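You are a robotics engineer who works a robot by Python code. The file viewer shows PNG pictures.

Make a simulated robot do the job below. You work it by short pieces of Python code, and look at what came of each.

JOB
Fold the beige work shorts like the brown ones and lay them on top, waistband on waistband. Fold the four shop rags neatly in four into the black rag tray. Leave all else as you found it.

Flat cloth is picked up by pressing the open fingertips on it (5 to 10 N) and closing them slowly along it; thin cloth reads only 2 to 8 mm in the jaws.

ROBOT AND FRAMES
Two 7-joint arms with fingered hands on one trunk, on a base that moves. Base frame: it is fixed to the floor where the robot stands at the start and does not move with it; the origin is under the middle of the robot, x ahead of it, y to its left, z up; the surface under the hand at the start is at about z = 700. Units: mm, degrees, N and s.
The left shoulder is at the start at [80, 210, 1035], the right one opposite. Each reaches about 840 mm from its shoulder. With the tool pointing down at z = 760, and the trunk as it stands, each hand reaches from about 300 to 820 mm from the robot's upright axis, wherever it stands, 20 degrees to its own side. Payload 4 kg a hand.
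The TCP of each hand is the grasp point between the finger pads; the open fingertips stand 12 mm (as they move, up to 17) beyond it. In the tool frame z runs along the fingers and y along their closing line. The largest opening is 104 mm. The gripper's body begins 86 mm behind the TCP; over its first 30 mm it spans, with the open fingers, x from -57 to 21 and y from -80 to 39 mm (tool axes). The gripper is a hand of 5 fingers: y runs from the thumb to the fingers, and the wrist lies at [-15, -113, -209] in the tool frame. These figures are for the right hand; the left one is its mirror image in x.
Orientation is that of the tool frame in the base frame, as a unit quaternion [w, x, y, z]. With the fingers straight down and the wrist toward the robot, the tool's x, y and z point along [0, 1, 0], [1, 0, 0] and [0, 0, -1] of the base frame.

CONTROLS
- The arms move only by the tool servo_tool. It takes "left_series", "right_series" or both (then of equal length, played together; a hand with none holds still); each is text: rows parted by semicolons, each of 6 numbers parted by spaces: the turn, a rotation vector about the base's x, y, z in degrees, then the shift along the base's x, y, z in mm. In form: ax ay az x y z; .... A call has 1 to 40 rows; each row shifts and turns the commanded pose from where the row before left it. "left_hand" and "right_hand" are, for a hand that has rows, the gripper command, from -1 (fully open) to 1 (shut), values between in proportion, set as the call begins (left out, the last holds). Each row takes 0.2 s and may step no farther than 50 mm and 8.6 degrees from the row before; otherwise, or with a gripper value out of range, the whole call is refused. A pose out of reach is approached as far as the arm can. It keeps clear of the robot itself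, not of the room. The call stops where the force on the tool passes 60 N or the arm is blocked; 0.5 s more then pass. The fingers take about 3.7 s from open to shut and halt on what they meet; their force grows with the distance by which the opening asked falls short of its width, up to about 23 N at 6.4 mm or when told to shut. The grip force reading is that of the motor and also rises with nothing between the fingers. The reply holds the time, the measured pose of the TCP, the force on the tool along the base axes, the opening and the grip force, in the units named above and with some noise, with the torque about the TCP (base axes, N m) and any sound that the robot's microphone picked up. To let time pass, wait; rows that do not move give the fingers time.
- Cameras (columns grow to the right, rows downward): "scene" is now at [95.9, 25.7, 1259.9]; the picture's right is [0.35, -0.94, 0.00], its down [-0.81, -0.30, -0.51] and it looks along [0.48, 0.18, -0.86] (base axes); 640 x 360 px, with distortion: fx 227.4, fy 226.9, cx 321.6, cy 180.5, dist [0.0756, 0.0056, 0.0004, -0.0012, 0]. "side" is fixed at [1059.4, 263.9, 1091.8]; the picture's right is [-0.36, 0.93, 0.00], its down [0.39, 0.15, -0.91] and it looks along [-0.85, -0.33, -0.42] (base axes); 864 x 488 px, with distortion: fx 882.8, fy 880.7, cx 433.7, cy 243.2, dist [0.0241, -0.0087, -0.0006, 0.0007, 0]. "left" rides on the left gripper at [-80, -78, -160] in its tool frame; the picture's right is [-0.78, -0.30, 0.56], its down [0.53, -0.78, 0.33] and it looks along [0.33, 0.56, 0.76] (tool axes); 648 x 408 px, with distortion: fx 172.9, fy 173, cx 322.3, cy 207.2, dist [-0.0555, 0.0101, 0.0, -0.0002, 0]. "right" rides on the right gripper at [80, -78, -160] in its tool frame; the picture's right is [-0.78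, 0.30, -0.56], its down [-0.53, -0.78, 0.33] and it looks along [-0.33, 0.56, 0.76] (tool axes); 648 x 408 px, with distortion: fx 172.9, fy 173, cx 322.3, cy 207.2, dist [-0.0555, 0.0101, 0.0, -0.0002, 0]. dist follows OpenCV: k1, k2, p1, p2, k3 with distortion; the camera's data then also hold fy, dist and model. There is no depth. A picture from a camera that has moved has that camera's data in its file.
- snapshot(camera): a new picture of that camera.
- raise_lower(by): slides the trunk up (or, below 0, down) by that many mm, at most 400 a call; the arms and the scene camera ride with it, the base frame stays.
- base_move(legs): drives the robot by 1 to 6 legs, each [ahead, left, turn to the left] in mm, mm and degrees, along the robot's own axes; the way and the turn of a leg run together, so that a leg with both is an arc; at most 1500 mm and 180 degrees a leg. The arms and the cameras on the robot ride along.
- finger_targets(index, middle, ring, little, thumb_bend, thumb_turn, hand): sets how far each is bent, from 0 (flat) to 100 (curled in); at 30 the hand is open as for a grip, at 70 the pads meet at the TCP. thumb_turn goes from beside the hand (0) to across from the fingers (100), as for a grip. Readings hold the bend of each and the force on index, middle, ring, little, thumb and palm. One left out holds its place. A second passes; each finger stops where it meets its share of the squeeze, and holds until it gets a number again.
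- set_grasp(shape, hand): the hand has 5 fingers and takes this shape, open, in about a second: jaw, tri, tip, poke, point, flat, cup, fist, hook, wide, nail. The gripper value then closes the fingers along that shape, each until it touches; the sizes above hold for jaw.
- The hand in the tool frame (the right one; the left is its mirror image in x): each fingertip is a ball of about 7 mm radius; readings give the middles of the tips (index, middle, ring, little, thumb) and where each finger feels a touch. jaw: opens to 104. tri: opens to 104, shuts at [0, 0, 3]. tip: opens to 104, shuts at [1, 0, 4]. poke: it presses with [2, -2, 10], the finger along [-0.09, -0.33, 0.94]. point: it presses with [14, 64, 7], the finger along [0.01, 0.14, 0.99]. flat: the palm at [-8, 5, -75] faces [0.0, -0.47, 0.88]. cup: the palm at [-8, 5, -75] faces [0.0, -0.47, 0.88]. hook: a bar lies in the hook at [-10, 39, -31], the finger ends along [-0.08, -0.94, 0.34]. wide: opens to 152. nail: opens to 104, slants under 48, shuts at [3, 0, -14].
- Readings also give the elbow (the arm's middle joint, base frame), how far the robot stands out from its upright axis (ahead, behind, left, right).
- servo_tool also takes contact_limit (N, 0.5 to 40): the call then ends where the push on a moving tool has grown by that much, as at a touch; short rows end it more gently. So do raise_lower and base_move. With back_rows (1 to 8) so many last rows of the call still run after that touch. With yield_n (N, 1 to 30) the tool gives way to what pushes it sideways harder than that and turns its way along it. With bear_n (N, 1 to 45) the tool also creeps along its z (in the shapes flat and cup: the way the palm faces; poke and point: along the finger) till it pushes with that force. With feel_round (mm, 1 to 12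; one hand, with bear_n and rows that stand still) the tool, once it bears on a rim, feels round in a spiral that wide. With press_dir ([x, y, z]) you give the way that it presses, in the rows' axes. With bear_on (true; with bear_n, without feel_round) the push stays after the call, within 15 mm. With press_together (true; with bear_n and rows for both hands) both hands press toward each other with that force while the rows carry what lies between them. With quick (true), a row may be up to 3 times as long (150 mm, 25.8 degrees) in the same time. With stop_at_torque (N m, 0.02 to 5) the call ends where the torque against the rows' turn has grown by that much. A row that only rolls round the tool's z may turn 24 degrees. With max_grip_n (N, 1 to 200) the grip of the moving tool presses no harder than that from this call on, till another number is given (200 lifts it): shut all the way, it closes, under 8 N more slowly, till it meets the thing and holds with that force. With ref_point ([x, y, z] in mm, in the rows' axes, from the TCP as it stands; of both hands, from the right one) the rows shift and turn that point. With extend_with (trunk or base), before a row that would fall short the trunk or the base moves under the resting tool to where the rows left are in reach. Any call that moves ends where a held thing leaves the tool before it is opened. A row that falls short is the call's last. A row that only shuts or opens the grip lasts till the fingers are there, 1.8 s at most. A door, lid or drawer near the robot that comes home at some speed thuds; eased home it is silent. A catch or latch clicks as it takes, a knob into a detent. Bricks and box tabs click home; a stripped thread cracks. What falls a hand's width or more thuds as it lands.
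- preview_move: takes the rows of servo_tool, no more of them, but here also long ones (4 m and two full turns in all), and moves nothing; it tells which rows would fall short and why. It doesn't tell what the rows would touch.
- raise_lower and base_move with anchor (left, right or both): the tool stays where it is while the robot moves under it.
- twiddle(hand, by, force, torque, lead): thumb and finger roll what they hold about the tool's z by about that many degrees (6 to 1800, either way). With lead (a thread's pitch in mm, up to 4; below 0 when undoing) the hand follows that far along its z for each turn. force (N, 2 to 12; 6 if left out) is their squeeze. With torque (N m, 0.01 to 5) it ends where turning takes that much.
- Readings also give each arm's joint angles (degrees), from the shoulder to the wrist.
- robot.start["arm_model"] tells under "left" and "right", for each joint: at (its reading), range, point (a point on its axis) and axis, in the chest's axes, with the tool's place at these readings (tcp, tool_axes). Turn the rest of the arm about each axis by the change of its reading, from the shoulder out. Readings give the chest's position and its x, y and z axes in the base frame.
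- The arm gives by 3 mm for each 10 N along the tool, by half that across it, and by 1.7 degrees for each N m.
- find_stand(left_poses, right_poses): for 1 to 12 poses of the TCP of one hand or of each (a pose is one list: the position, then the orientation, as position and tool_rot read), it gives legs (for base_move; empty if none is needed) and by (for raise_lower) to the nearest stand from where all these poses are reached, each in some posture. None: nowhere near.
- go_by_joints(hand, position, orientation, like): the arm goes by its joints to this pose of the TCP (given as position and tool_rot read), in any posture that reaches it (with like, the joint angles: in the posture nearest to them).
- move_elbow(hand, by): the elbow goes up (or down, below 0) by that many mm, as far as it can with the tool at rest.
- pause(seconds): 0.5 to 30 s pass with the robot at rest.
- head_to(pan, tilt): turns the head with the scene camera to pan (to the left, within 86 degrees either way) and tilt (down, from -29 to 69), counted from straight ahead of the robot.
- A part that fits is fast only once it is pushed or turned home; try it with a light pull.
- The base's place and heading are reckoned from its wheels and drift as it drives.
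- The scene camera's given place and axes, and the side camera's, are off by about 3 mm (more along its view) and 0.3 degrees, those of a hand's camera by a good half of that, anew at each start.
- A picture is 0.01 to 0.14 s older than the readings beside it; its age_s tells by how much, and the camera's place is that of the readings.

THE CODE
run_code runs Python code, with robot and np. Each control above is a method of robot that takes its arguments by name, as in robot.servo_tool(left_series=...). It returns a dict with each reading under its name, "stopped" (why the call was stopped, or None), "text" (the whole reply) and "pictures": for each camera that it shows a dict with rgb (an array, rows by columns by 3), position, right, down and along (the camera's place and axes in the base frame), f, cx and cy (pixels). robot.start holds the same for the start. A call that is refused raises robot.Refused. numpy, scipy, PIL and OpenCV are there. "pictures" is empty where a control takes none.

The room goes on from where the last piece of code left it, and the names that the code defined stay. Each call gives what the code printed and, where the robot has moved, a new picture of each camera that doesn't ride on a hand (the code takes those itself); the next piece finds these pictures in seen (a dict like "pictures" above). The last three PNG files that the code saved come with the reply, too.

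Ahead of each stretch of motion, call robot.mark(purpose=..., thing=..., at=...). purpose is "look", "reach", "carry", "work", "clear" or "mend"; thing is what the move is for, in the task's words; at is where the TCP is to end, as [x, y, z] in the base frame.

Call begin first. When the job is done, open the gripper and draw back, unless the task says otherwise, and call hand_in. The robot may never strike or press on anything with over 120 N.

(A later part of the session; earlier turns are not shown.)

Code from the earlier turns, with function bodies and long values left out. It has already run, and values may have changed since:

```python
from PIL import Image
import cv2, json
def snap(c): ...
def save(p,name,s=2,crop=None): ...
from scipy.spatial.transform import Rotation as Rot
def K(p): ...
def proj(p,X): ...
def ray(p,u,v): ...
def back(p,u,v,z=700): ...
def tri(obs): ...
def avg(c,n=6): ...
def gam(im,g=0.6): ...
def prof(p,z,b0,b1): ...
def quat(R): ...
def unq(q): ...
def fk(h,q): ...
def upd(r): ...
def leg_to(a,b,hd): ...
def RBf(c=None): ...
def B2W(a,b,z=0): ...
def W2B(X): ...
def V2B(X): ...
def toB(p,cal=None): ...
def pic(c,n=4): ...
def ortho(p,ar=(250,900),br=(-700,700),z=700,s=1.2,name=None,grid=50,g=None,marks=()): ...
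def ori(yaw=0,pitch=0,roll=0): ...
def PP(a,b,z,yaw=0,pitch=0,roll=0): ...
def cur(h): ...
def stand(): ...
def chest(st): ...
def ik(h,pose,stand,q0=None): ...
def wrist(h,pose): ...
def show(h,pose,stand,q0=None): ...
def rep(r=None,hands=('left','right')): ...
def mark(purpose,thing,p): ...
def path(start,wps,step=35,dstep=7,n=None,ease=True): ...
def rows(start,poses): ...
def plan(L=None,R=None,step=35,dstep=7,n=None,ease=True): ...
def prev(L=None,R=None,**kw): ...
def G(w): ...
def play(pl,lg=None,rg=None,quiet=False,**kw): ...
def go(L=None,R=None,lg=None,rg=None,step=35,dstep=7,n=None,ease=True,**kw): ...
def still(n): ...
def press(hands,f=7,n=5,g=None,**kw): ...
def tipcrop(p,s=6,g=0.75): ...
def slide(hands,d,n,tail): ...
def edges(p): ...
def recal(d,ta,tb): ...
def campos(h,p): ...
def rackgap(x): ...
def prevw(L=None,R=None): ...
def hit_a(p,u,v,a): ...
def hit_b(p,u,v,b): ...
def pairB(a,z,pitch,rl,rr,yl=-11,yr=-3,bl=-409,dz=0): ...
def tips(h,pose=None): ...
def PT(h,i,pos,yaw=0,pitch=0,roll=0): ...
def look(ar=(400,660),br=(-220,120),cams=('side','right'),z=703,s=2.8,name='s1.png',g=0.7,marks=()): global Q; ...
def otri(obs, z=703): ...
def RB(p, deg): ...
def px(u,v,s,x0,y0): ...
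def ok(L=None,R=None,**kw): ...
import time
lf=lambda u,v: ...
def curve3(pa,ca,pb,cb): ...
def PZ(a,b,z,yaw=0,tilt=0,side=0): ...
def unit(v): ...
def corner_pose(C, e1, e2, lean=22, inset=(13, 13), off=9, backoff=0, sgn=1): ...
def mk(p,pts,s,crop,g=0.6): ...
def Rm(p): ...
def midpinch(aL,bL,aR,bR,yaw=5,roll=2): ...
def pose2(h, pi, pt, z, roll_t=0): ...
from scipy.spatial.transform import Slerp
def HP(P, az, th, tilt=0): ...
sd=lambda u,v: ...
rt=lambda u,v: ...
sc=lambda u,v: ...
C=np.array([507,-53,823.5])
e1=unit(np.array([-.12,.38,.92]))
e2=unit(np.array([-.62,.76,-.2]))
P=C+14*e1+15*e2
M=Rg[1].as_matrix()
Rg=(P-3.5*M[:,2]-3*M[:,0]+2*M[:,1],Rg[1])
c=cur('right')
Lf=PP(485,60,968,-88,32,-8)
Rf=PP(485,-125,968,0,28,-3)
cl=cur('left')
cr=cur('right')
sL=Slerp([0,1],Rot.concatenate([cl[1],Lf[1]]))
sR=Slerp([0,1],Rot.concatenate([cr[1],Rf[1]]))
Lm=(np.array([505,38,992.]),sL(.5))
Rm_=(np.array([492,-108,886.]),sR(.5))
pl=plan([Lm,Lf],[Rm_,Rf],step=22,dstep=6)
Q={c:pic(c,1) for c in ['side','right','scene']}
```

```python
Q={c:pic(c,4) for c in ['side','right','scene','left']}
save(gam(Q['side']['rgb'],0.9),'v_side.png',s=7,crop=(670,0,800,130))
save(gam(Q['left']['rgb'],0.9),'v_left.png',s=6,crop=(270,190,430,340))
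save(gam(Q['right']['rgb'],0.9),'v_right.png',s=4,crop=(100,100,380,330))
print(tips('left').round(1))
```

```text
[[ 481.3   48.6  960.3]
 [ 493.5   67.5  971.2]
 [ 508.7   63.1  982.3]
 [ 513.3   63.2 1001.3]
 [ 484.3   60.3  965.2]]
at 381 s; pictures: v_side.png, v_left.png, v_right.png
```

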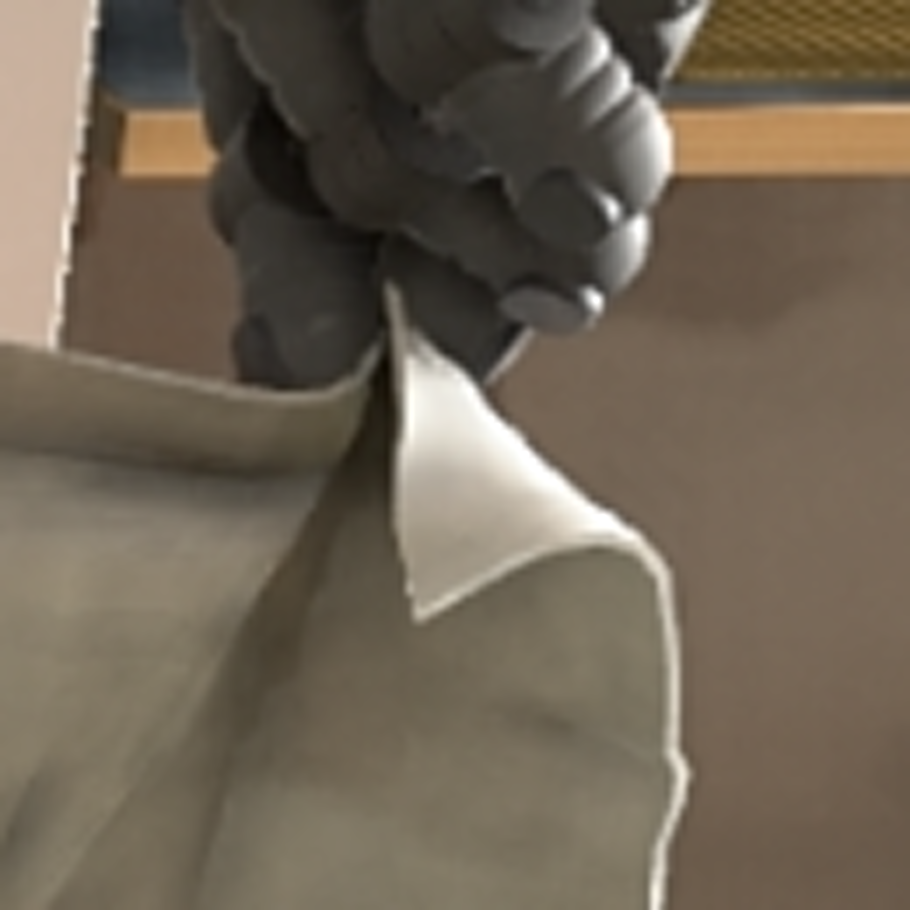

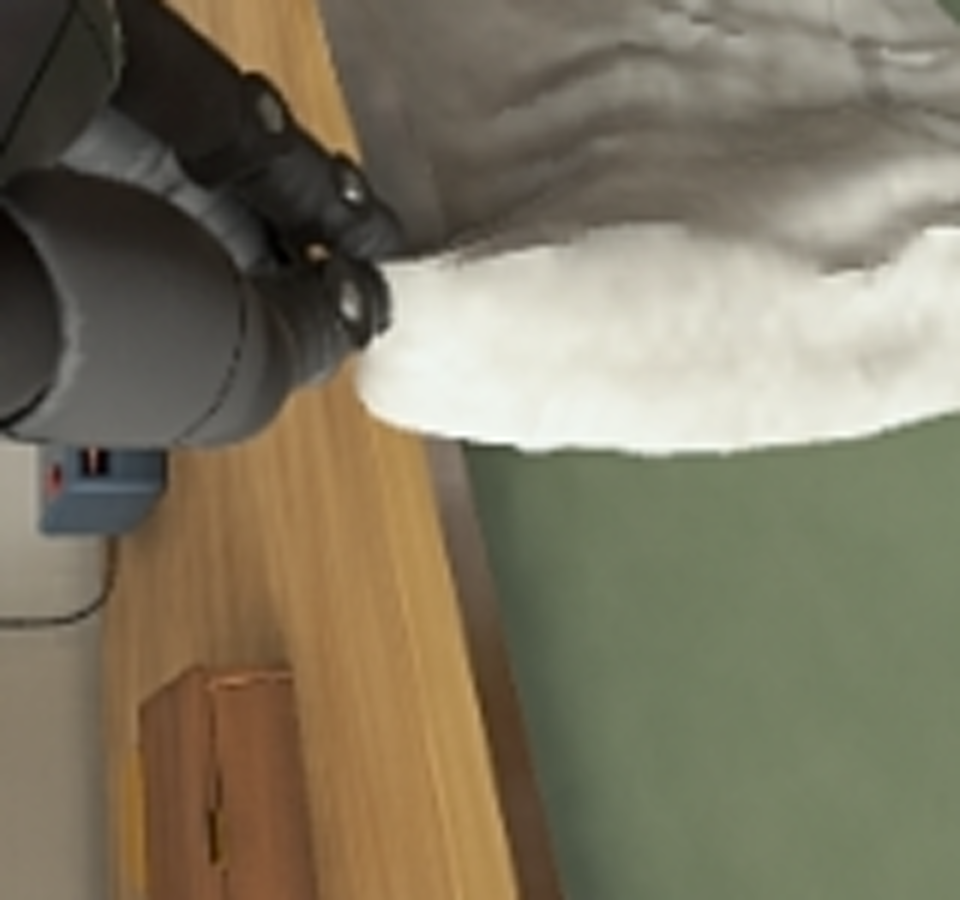

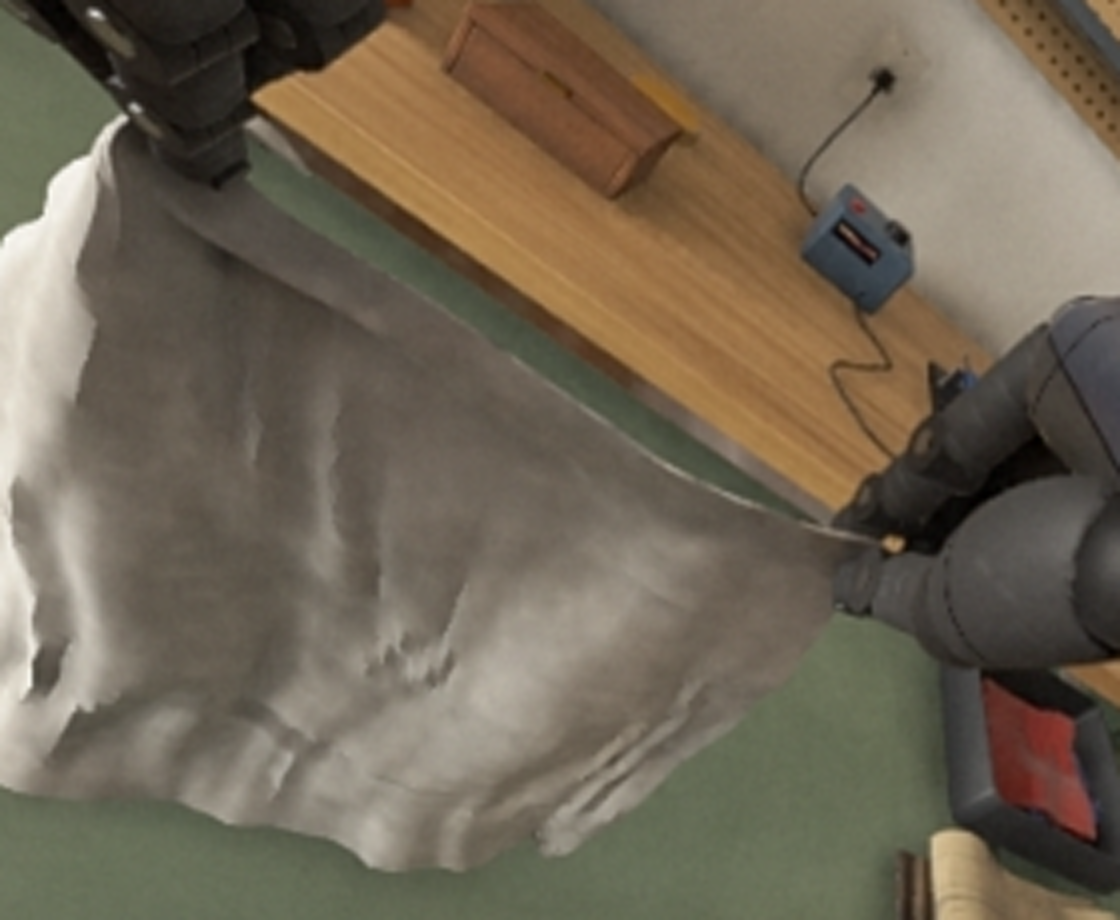

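```python
W=[(455,942,32,28,0),(468,916,31,27,0),(580,810,26,17,7),(690,746,23,8,15),(710,718,21,3,0)]
Lw=[PP(a,58+o,z+1,-88,p,-5) for a,z,p,p2,o in W];Rw=[PP(a,-123+o,z-1,0,p2,-3) for a,z,p,p2,o in W]
print(ok(Lw,Rw,step=26))
mark('work','white shop rag, laid flat',Lw[-1][0])
go(Lw,Rw,step=26)
Q={c:pic(c,3) for c in ['side','right','scene','left']}
save(gam(Q['left']['rgb'],0.9),'v_left.png',s=5,crop=(250,160,450,350))
save(gam(Q['right']['rgb'],0.9),'v_right.png',s=3.5,crop=(100,100,400,380))
```

```text
(True, 'every row is in reach')
t 385.4 stopped None stand [  48.5  -34.1   -0.2 1111.4] clock 05 17:17
  left [709.5  58.  720.4] F [ 0.5 -2.5  3.8] w 0.0 gf 22.8 ff [0.1, 0.0, 0.0, 0.0, 0.0, 0.1] elb [363. 287. 955.] q [ 22.  60. -69.  40.  99. -54. -97.]
  right [ 710.7 -122.3  717.7] F [-3.1  1.7  1.6] w 0.0 gf 23.3 ff [0.1, 0.1, 0.1, 0.1, 0.0, 0.1] elb [ 296. -194.  866.] q [-17.  39.   4.  58. -16. -58.  15.]
at 385 s; pictures: scene, side, v_left.png, v_right.png
```

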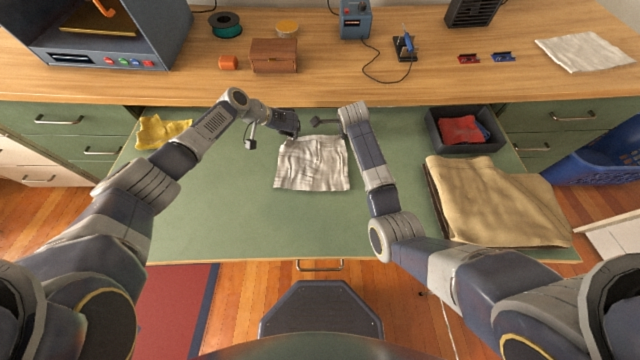

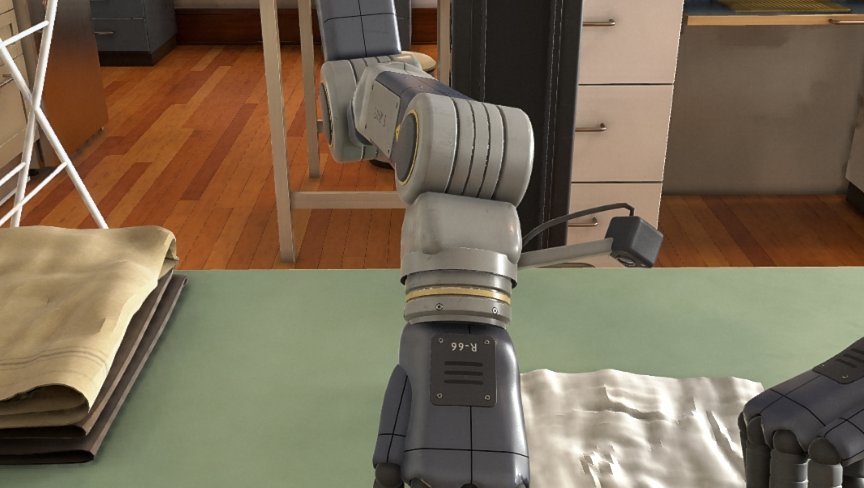

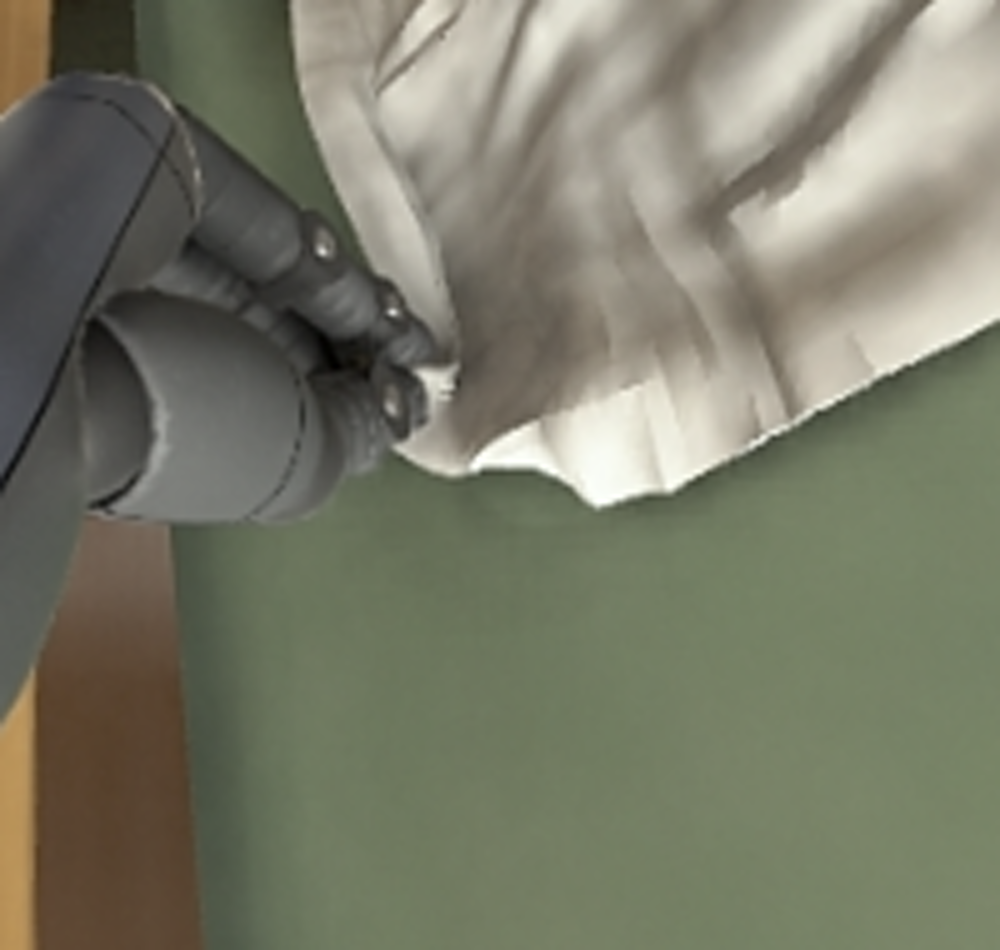

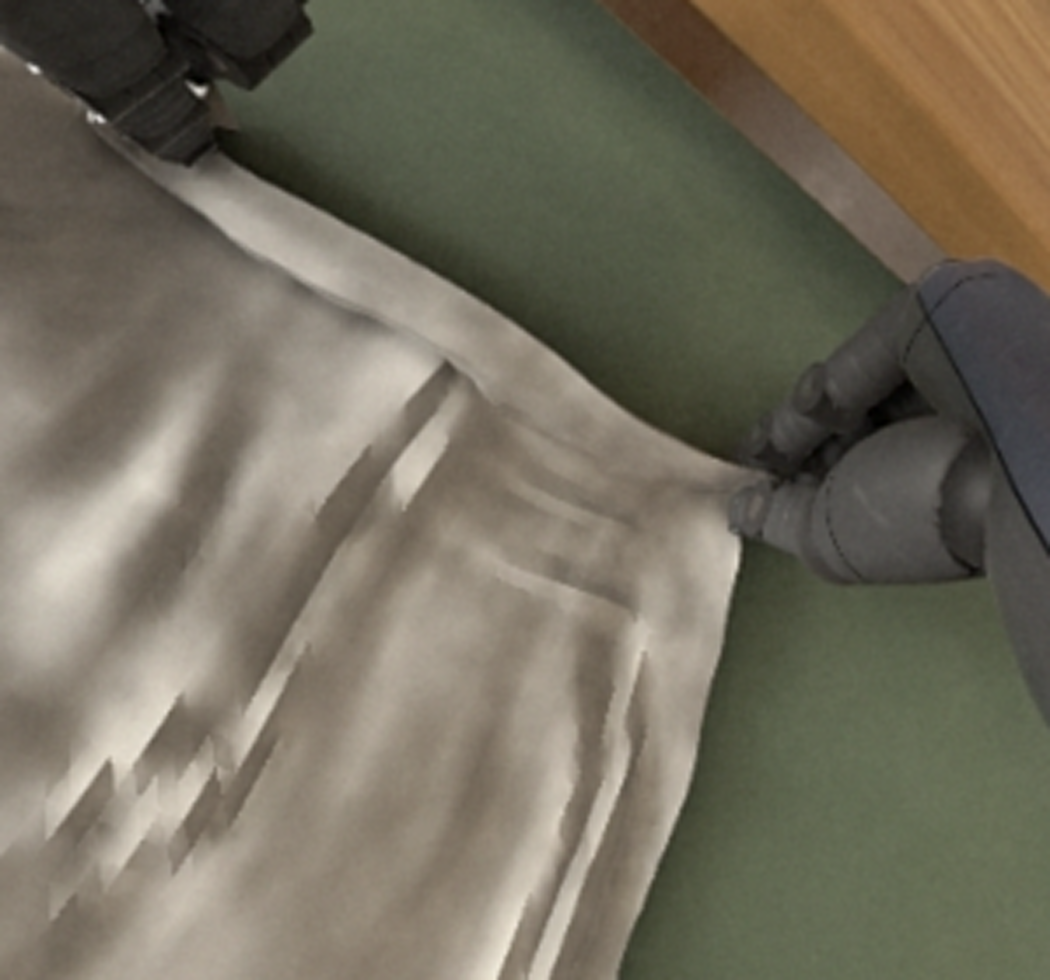

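```python
mark('clear','white shop rag',(612,81,738))
go([PP(711,71,721,-88,21,-5)],[PP(722,-124,718,0,3,-3)],lg=G(52),rg=G(52),n=5,quiet=True)
mark('reach','white shop rag, middles of the side edges',(612,81,738))
Lh=[PP(706,76,748,-76,18,-4),PP(660,80,756,-38,8,-3),PP(610,80,740,-5,0,-2)]
Rh=[PP(720,-126,744,0,3,-1),PP(668,-126,754,3,1,1),PP(610,-124,740,5,0,2)]
print(ok(Lh,Rh,step=25))
go(Lh,Rh,step=25)
look(ar=(440,780),br=(-190,150),cams=('left','right'),z=702,s=2.6)
QF=dict(Q)
Q['scene']=pic('scene');Q['side']=pic('side')
Image.fromarray(np.hstack([ortho(Q[c],ar=(440,780),br=(-190,150),z=702,s=2.2,g=0.8) for c in ['scene','side']])).save('s2.png')
```

```text
(True, 'every row is in reach')
t 390.7 stopped None stand [  48.5  -34.1   -0.2 1110.8] clock 05 17:18
  left [609.2  79.8 739.9] F [2.8 1.  2.4] w 51.0 gf 0.0 ff [0.0, 0.1, 0.0, 0.1, 0.0, 0.0] elb [299. 336. 921.] q [ 40.  51. -84.  88.  26. -65.  47.]
  right [ 609.5 -124.2  740. ] F [0.7 0.8 2. ] w 51.7 gf 0.1 ff [0.1, 0.0, 0.1, 0.0, 0.0, 0.0] elb [ 225. -214.  828.] q [-18.  23.   5.  87.  -5. -72.   8.]
at 391 s; pictures: scene, side, s1.png, s2.png
```

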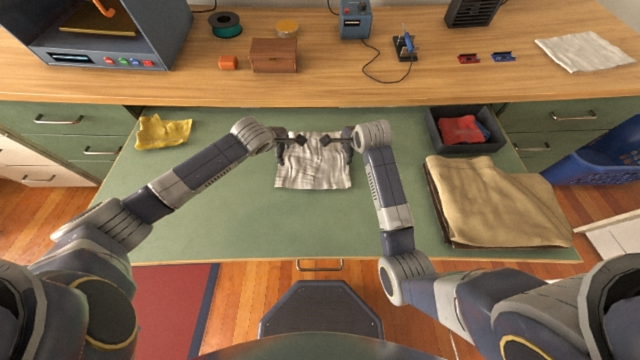

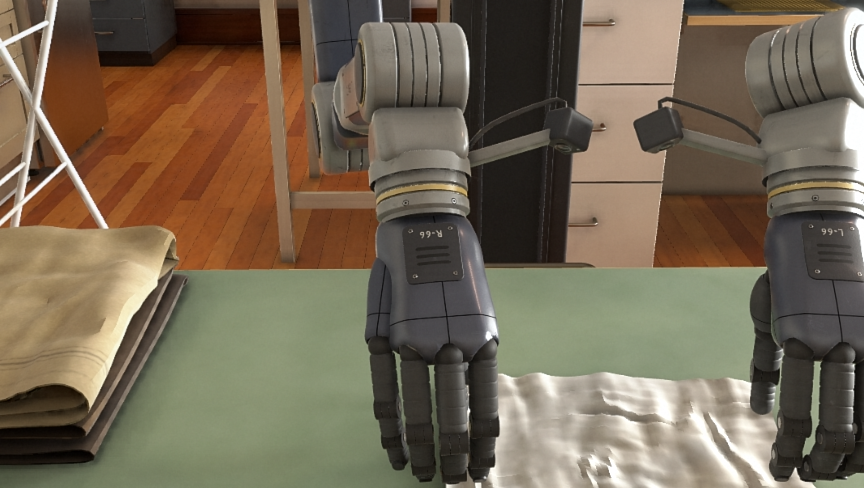

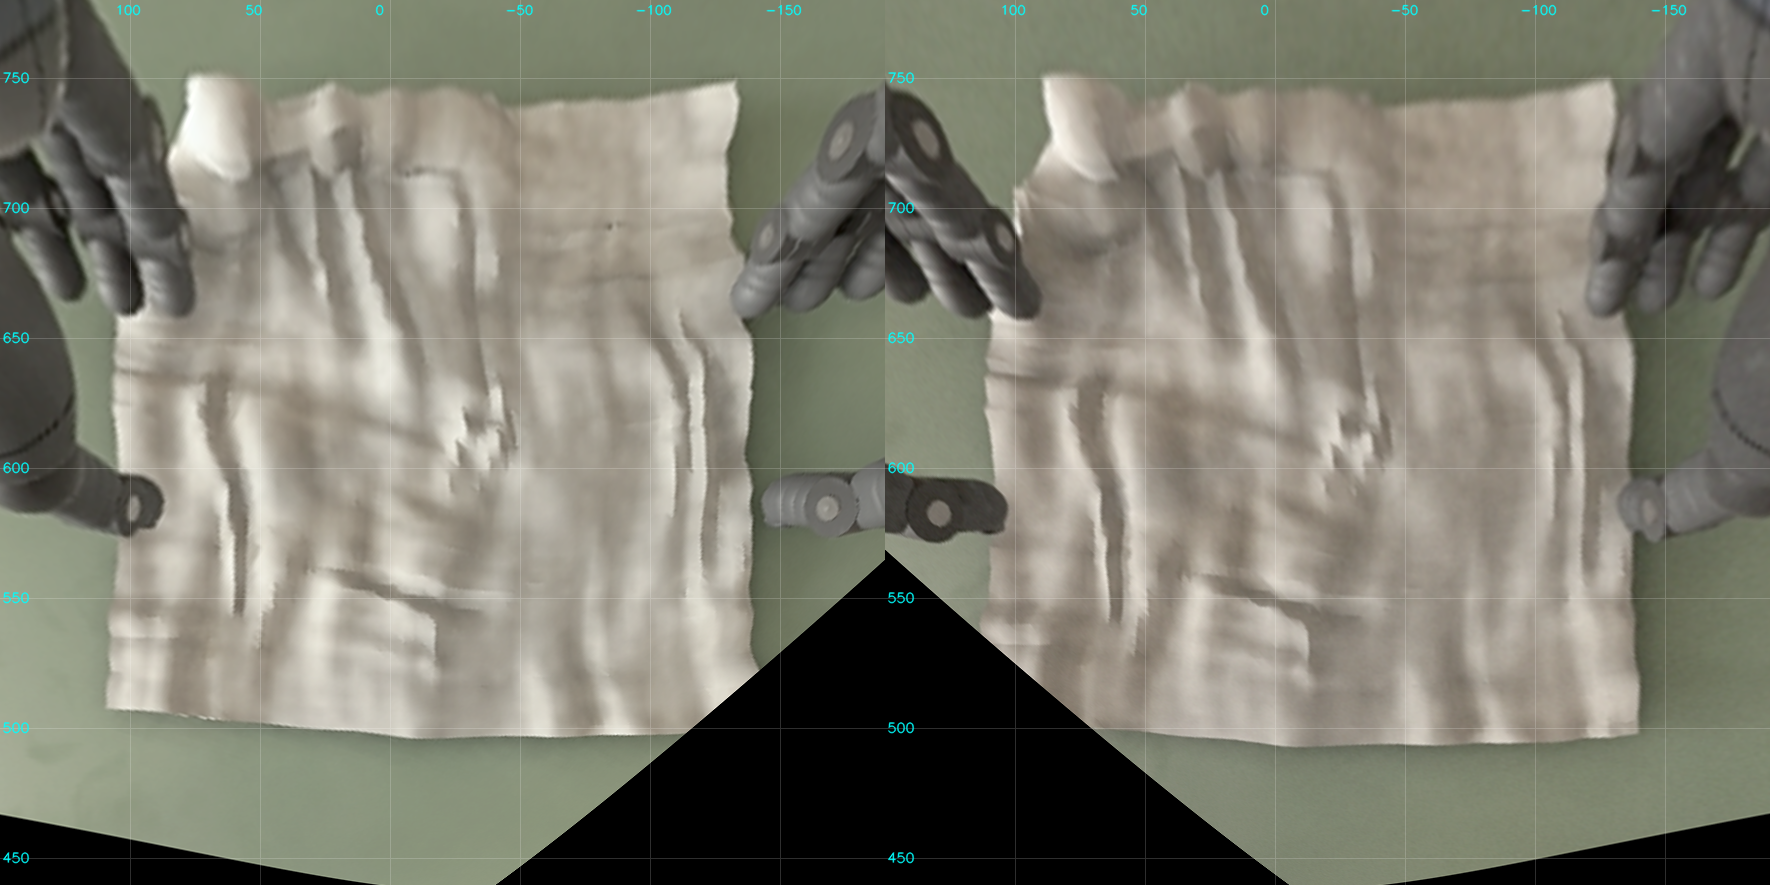

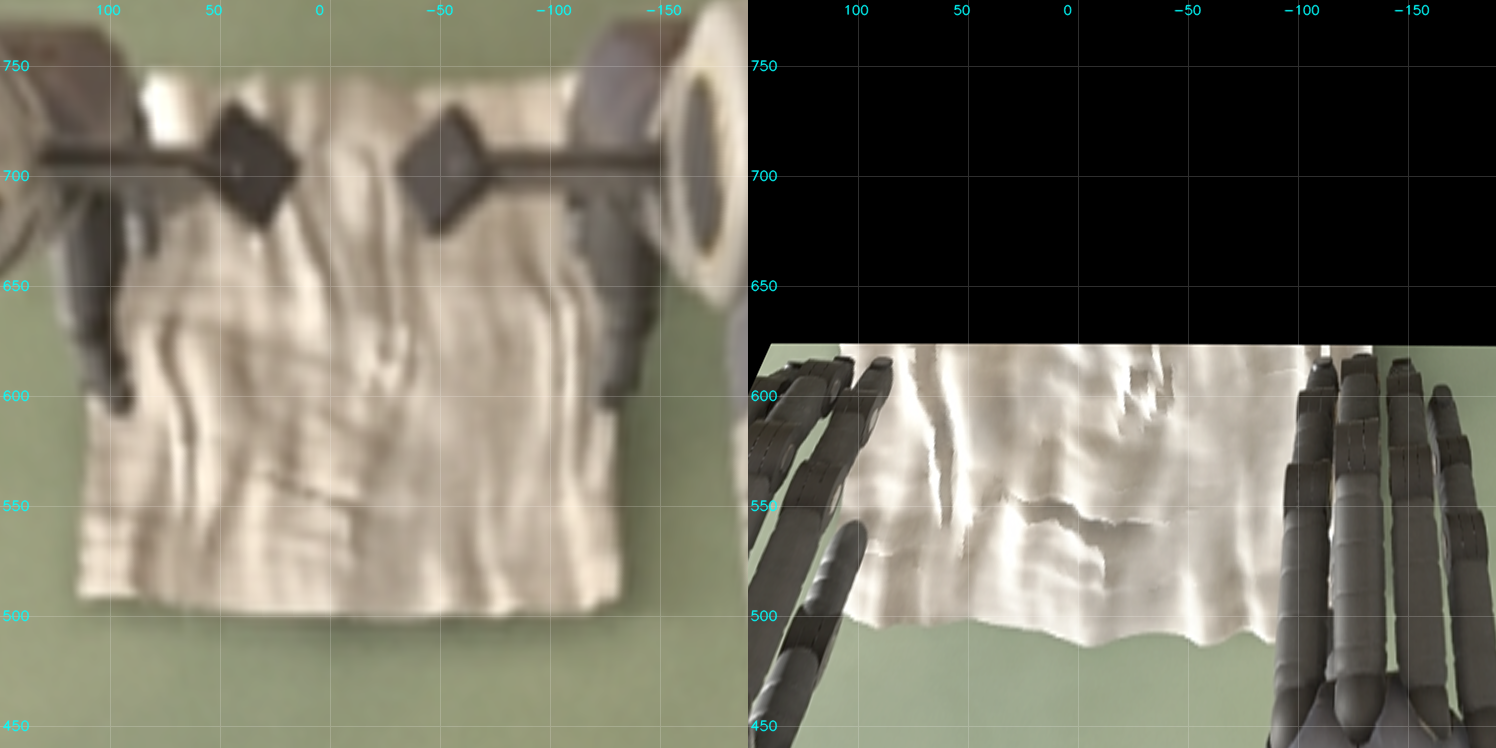

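```python
mark('reach','white shop rag, middles of the side edges',(630,88,713))
midpinch(629.5,88,621,-120)
Q={c:pic(c,2) for c in ['left','right']}
a=cv2.resize(gam(Q['left']['rgb'],0.9)[150:340,230:450],None,fx=4,fy=4,interpolation=cv2.INTER_CUBIC)
b=cv2.resize(gam(Q['right']['rgb'],0.9)[150:340,200:420],None,fx=4,fy=4,interpolation=cv2.INTER_CUBIC)
Image.fromarray(np.hstack([a,b])).save('s1.png')
```

```text
t 392.7 stopped None stand [  48.6  -34.2   -0.2 1111.2] clock 05 17:18
  left [629.3  88.5 712.7] F [ 0.5 -0.7  7.3] w 51.6 gf 0.1 ff [0.0, 0.0, 0.0, 0.0, 0.0, 0.0] elb [302. 332. 919.] q [ 38.  51. -85.  81.  27. -58.  44.]
  right [ 621.4 -119.7  712.8] F [-1.2  0.4  6.4] w 51.9 gf 0.1 ff [0.0, 0.1, 0.0, 0.0, 0.1, 0.0] elb [ 229. -212.  829.] q [-18.  24.   5.  80.  -5. -67.   8.]
[[661.4, 79.1, 709.0], [661.5, 96.0, 709.0], [595.6, 91.0, 709.5]] [[654.0, -110.3, 709.1], [655.4, -127.9, 709.1], [587.6, -122.6, 710.4]]
t 396.2 stopped None stand [  48.5  -34.1   -0.2 1111.1] clock 05 17:18
  left [629.2  87.9 712.7] F [1.8 0.1 7.4] w 0.0 gf 22.9 ff [0.0, 0.0, 0.0, 0.0, 0.0, 0.1] elb [301. 331. 919.] q [ 38.  50. -85.  80.  27. -58.  44.]
  right [ 621.5 -119.8  712.5] F [-1.9  0.   7. ] w 0.0 gf 22.7 ff [0.1, 0.1, 0.0, 0.0, 0.0, 0.1] elb [ 229. -212.  830.] q [-18.  24.   5.  80.  -5. -67.   8.]
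at 396 s; pictures: scene, side, s1.png
```

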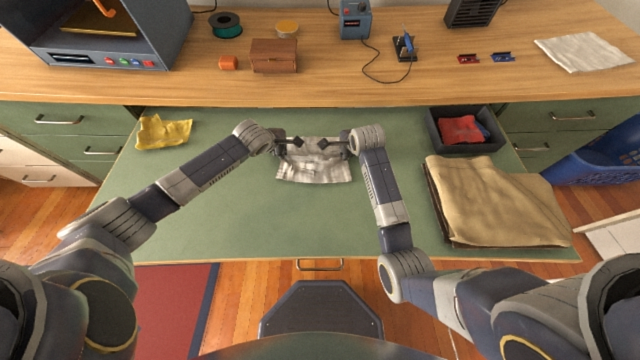

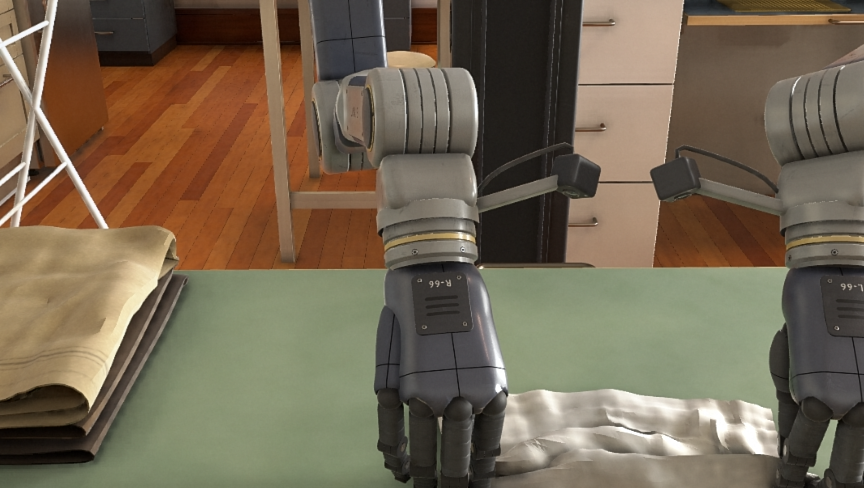

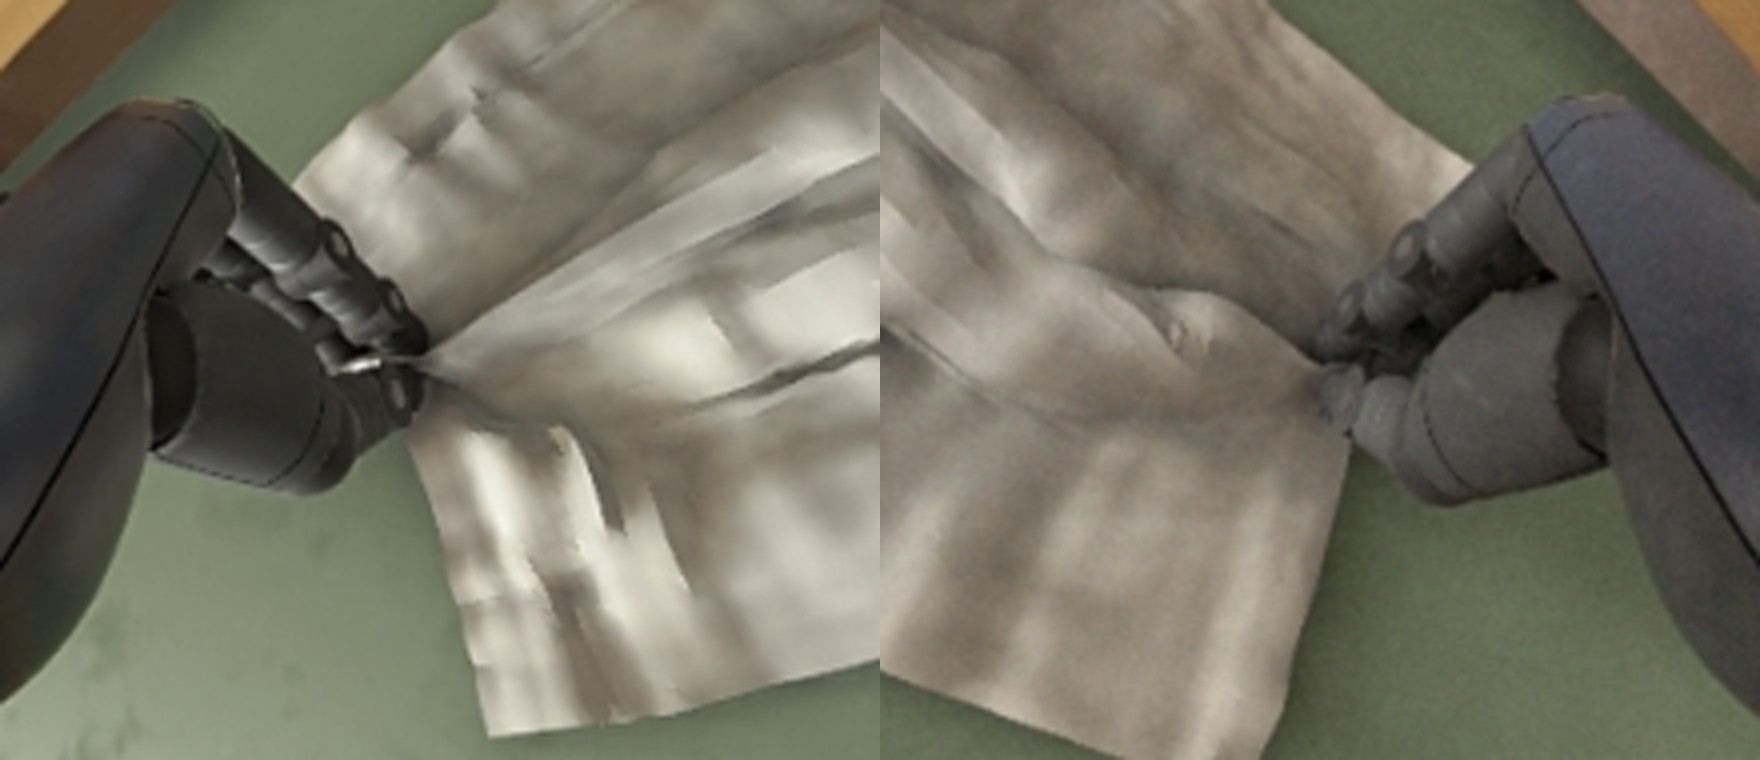

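```python
Lw=[PP(630,86,738,-5,0,-2),PP(645,50,800,-5,2,-2),PP(672,-23,842,-5,5,-2)]
Rw=[PP(623,-121.5,738,5,0,2),PP(641,-157.5,800,5,2,2),PP(672,-231,842,5,5,2)]
print(ok(Lw,Rw,step=20))
mark('work','white shop rag, first fold',Lw[-1][0])
go(Lw,Rw,step=20)
time.sleep(1)
Q={c:pic(c,2) for c in ['left','right','scene']}
a=cv2.resize(gam(Q['left']['rgb'],0.9)[120:380,260:560],None,fx=3,fy=3,interpolation=cv2.INTER_CUBIC)
b=cv2.resize(gam(Q['right']['rgb'],0.9)[120:380,90:390],None,fx=3,fy=3,interpolation=cv2.INTER_CUBIC)
Image.fromarray(np.hstack([a,b])).save('s1.png')
```

```text
(True, 'every row is in reach')
t 399.5 stopped None stand [  48.5  -34.1   -0.2 1110.3] clock 05 17:19
  left [672.1 -22.5 838. ] F [1.4 0.4 1.7] w 0.0 gf 23.2 ff [0.0, 0.0, 0.0, 0.1, 0.1, 0.0] elb [389. 263. 981.] q [ 15.  66. -73.  76.  30. -72.  54.]
  right [ 671.5 -231.1  837.7] F [-2.1  0.1 -0.1] w 0.0 gf 23.1 ff [0.0, 0.0, 0.0, 0.0, 0.0, 0.0] elb [ 298. -231.  862.] q [ -4.  38.  10.  84.   3. -81. -10.]
  off target left 4.0 0.4
  off target right 4.3 0.4
at 400 s; pictures: scene, side, s1.png
```

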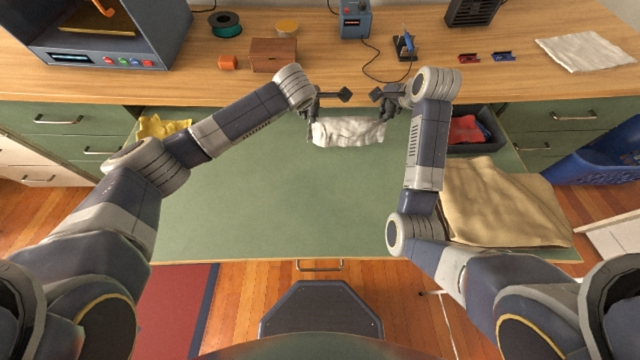

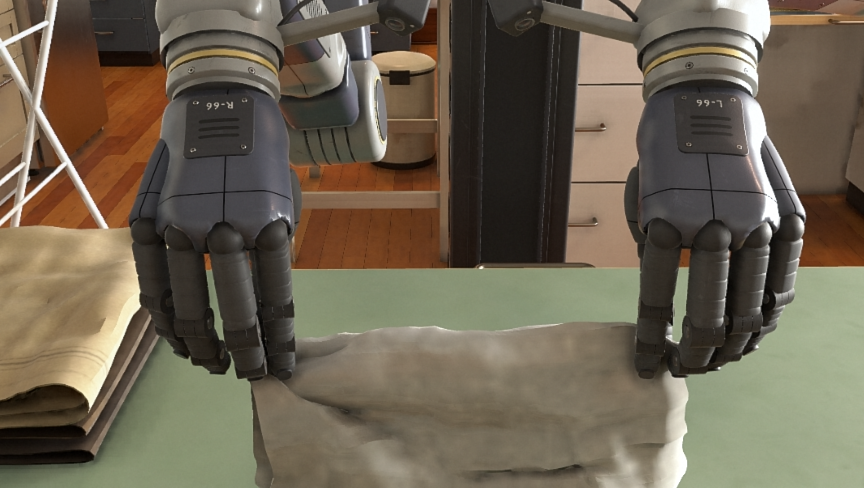

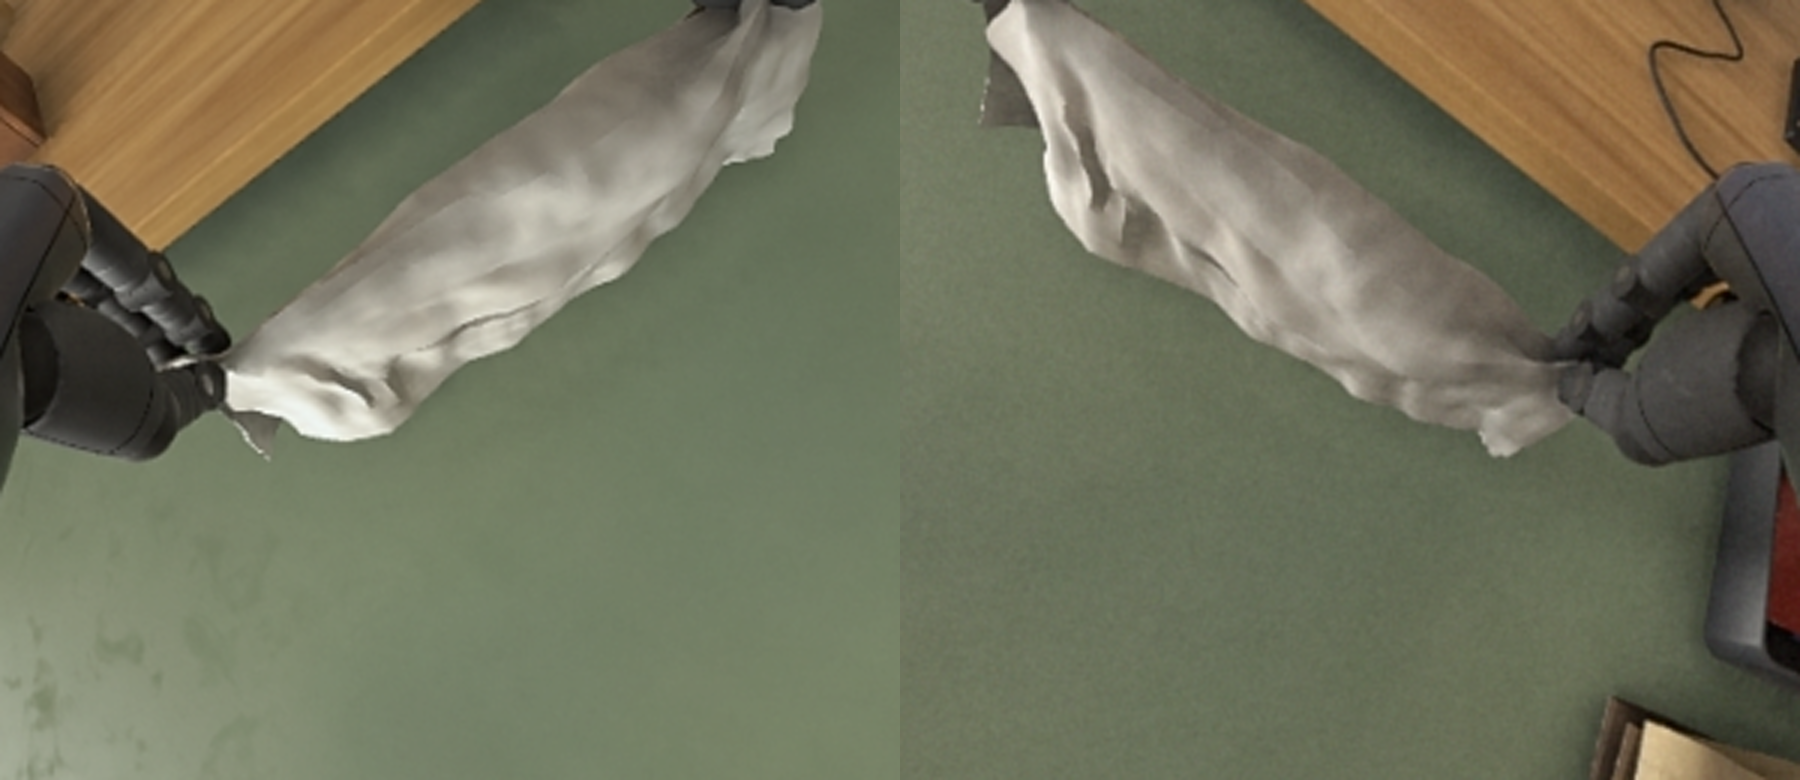

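```python
W=[(655,814,8),(590,758,14),(540,725,19),(520,718,20)]
Lw=[PP(a,-23,z,-5,p,-2) for a,z,p in W];Rw=[PP(a,-231,z,5,p,2) for a,z,p in W]
print(ok(Lw,Rw,step=18))
mark('work','white shop rag, first fold laid down',Lw[-1][0])
go(Lw,Rw,step=18)
look(ar=(460,700),br=(-290,40),cams=('left','right'),z=704,s=2.7)
Q['side']=pic('side',2);save(gam(Q['side']['rgb'],0.9),'v_side.png',s=2.2,crop=(250,260,750,488))
```

```text
(True, 'every row is in reach')
t 402.9 stopped None stand [  48.5  -34.1   -0.2 1111.4] clock 05 17:19
  left [520.2 -22.9 718.8] F [ 3.1 -1.3  2.7] w 0.0 gf 23.2 ff [0.0, 0.0, 0.1, 0.0, 0.0, 0.0] elb [269. 300. 875.] q [  37.   37. -108.  100.  -21.  -71.   81.]
  right [ 520.2 -231.4  718.1] F [-0.8  0.1  1.6] w 0.0 gf 23.0 ff [0.1, 0.1, 0.0, 0.0, 0.1, 0.0] elb [  47. -252.  822.] q [ -7. -12.   9. 109.  10. -40. -10.]
at 403 s; pictures: scene, side, s1.png, v_side.png
```

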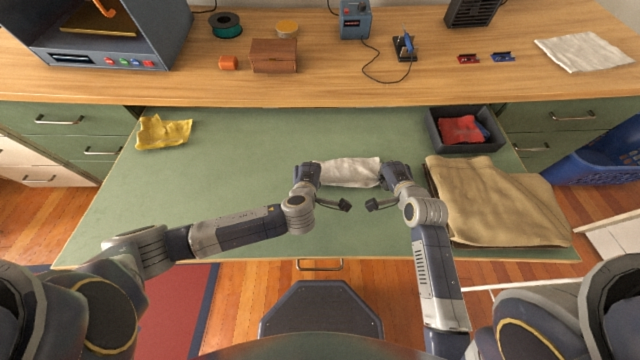

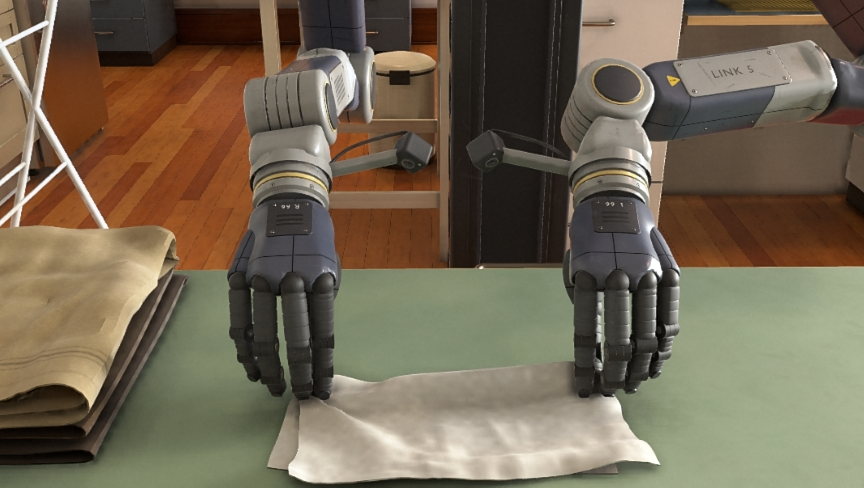

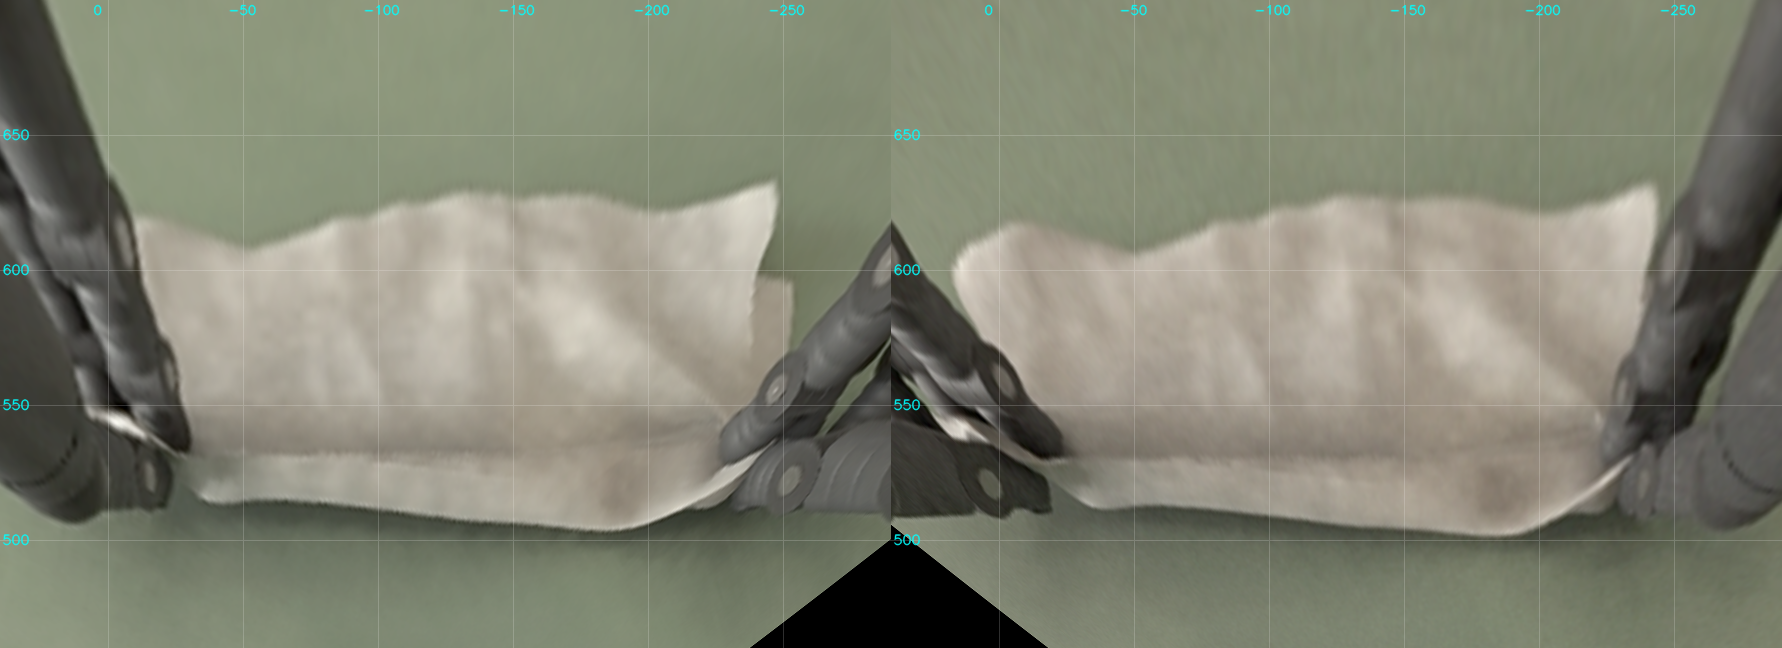

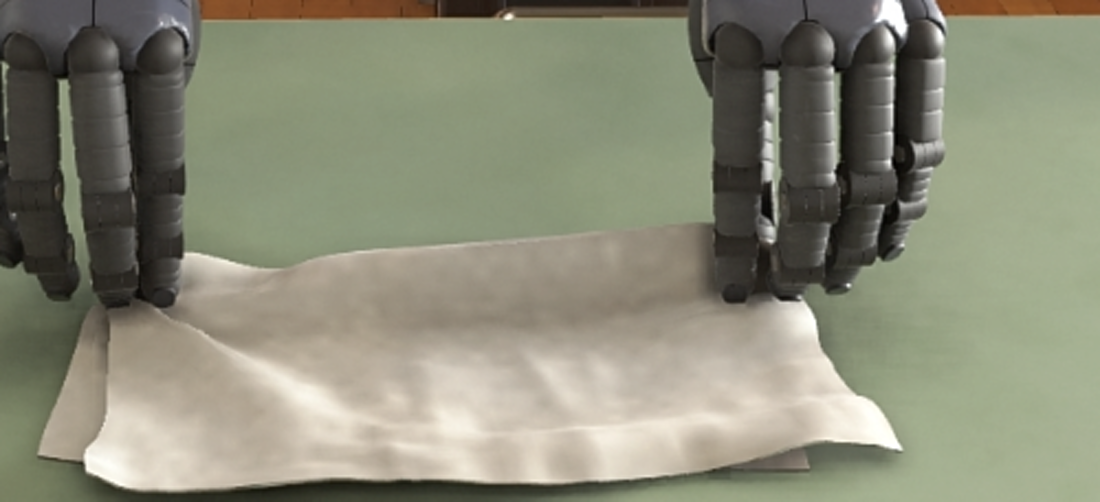

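```python
mark('clear','white shop rag',(490,-23,760))
go([PP(498,-23,721,-5,12,-2)],[PP(496,-231,721,5,12,2)],lg=G(40),rg=G(40),n=5,quiet=True)
Lw=[PP(483,-23,727,-5,12,-2),PP(480,-21,742,-5,14,-2),PP(500,-8,770,-5,14,-2)]
Rw=[PP(479,-231,727,5,12,2),PP(476,-230,742,3,14,2),PP(500,-215,770,-12,12,2)]
print(ok(Lw,Rw,step=14))
go(Lw,Rw,step=14)
look(ar=(450,690),br=(-290,40),cams=('left','right'),z=706,s=2.7)
Q['side']=pic('side',3);Q['scene']=pic('scene',6);save(gam(Q['side']['rgb'],0.9),'v_side.png',s=2.2,crop=(250,260,750,488))
ortho(Q['scene'],ar=(600,880),br=(380,680),z=704,s=3,g=0.8,name='s2.png');
```

```text
(True, 'every row is in reach')
t 406.2 stopped None stand [  48.6  -34.2   -0.2 1110.8] clock 05 17:20
  left [499.4  -7.8 770.8] F [-0.2  0.6  3.6] w 39.0 gf 0.0 ff [0.0, 0.1, 0.1, 0.0, 0.0, 0.0] elb [277. 310. 885.] q [  38.   40. -102.  112.   -8.  -80.   70.]
  right [ 500.1 -214.9  769.8] F [-1.8 -0.5  0.9] w 40.1 gf 0.0 ff [0.1, 0.1, 0.1, 0.0, 0.1, 0.0] elb [  79. -253.  814.] q [ -8.  -6.  -2. 119. -14. -67.  23.]
at 406 s; pictures: scene, side, s1.png, v_side.png, s2.png
```

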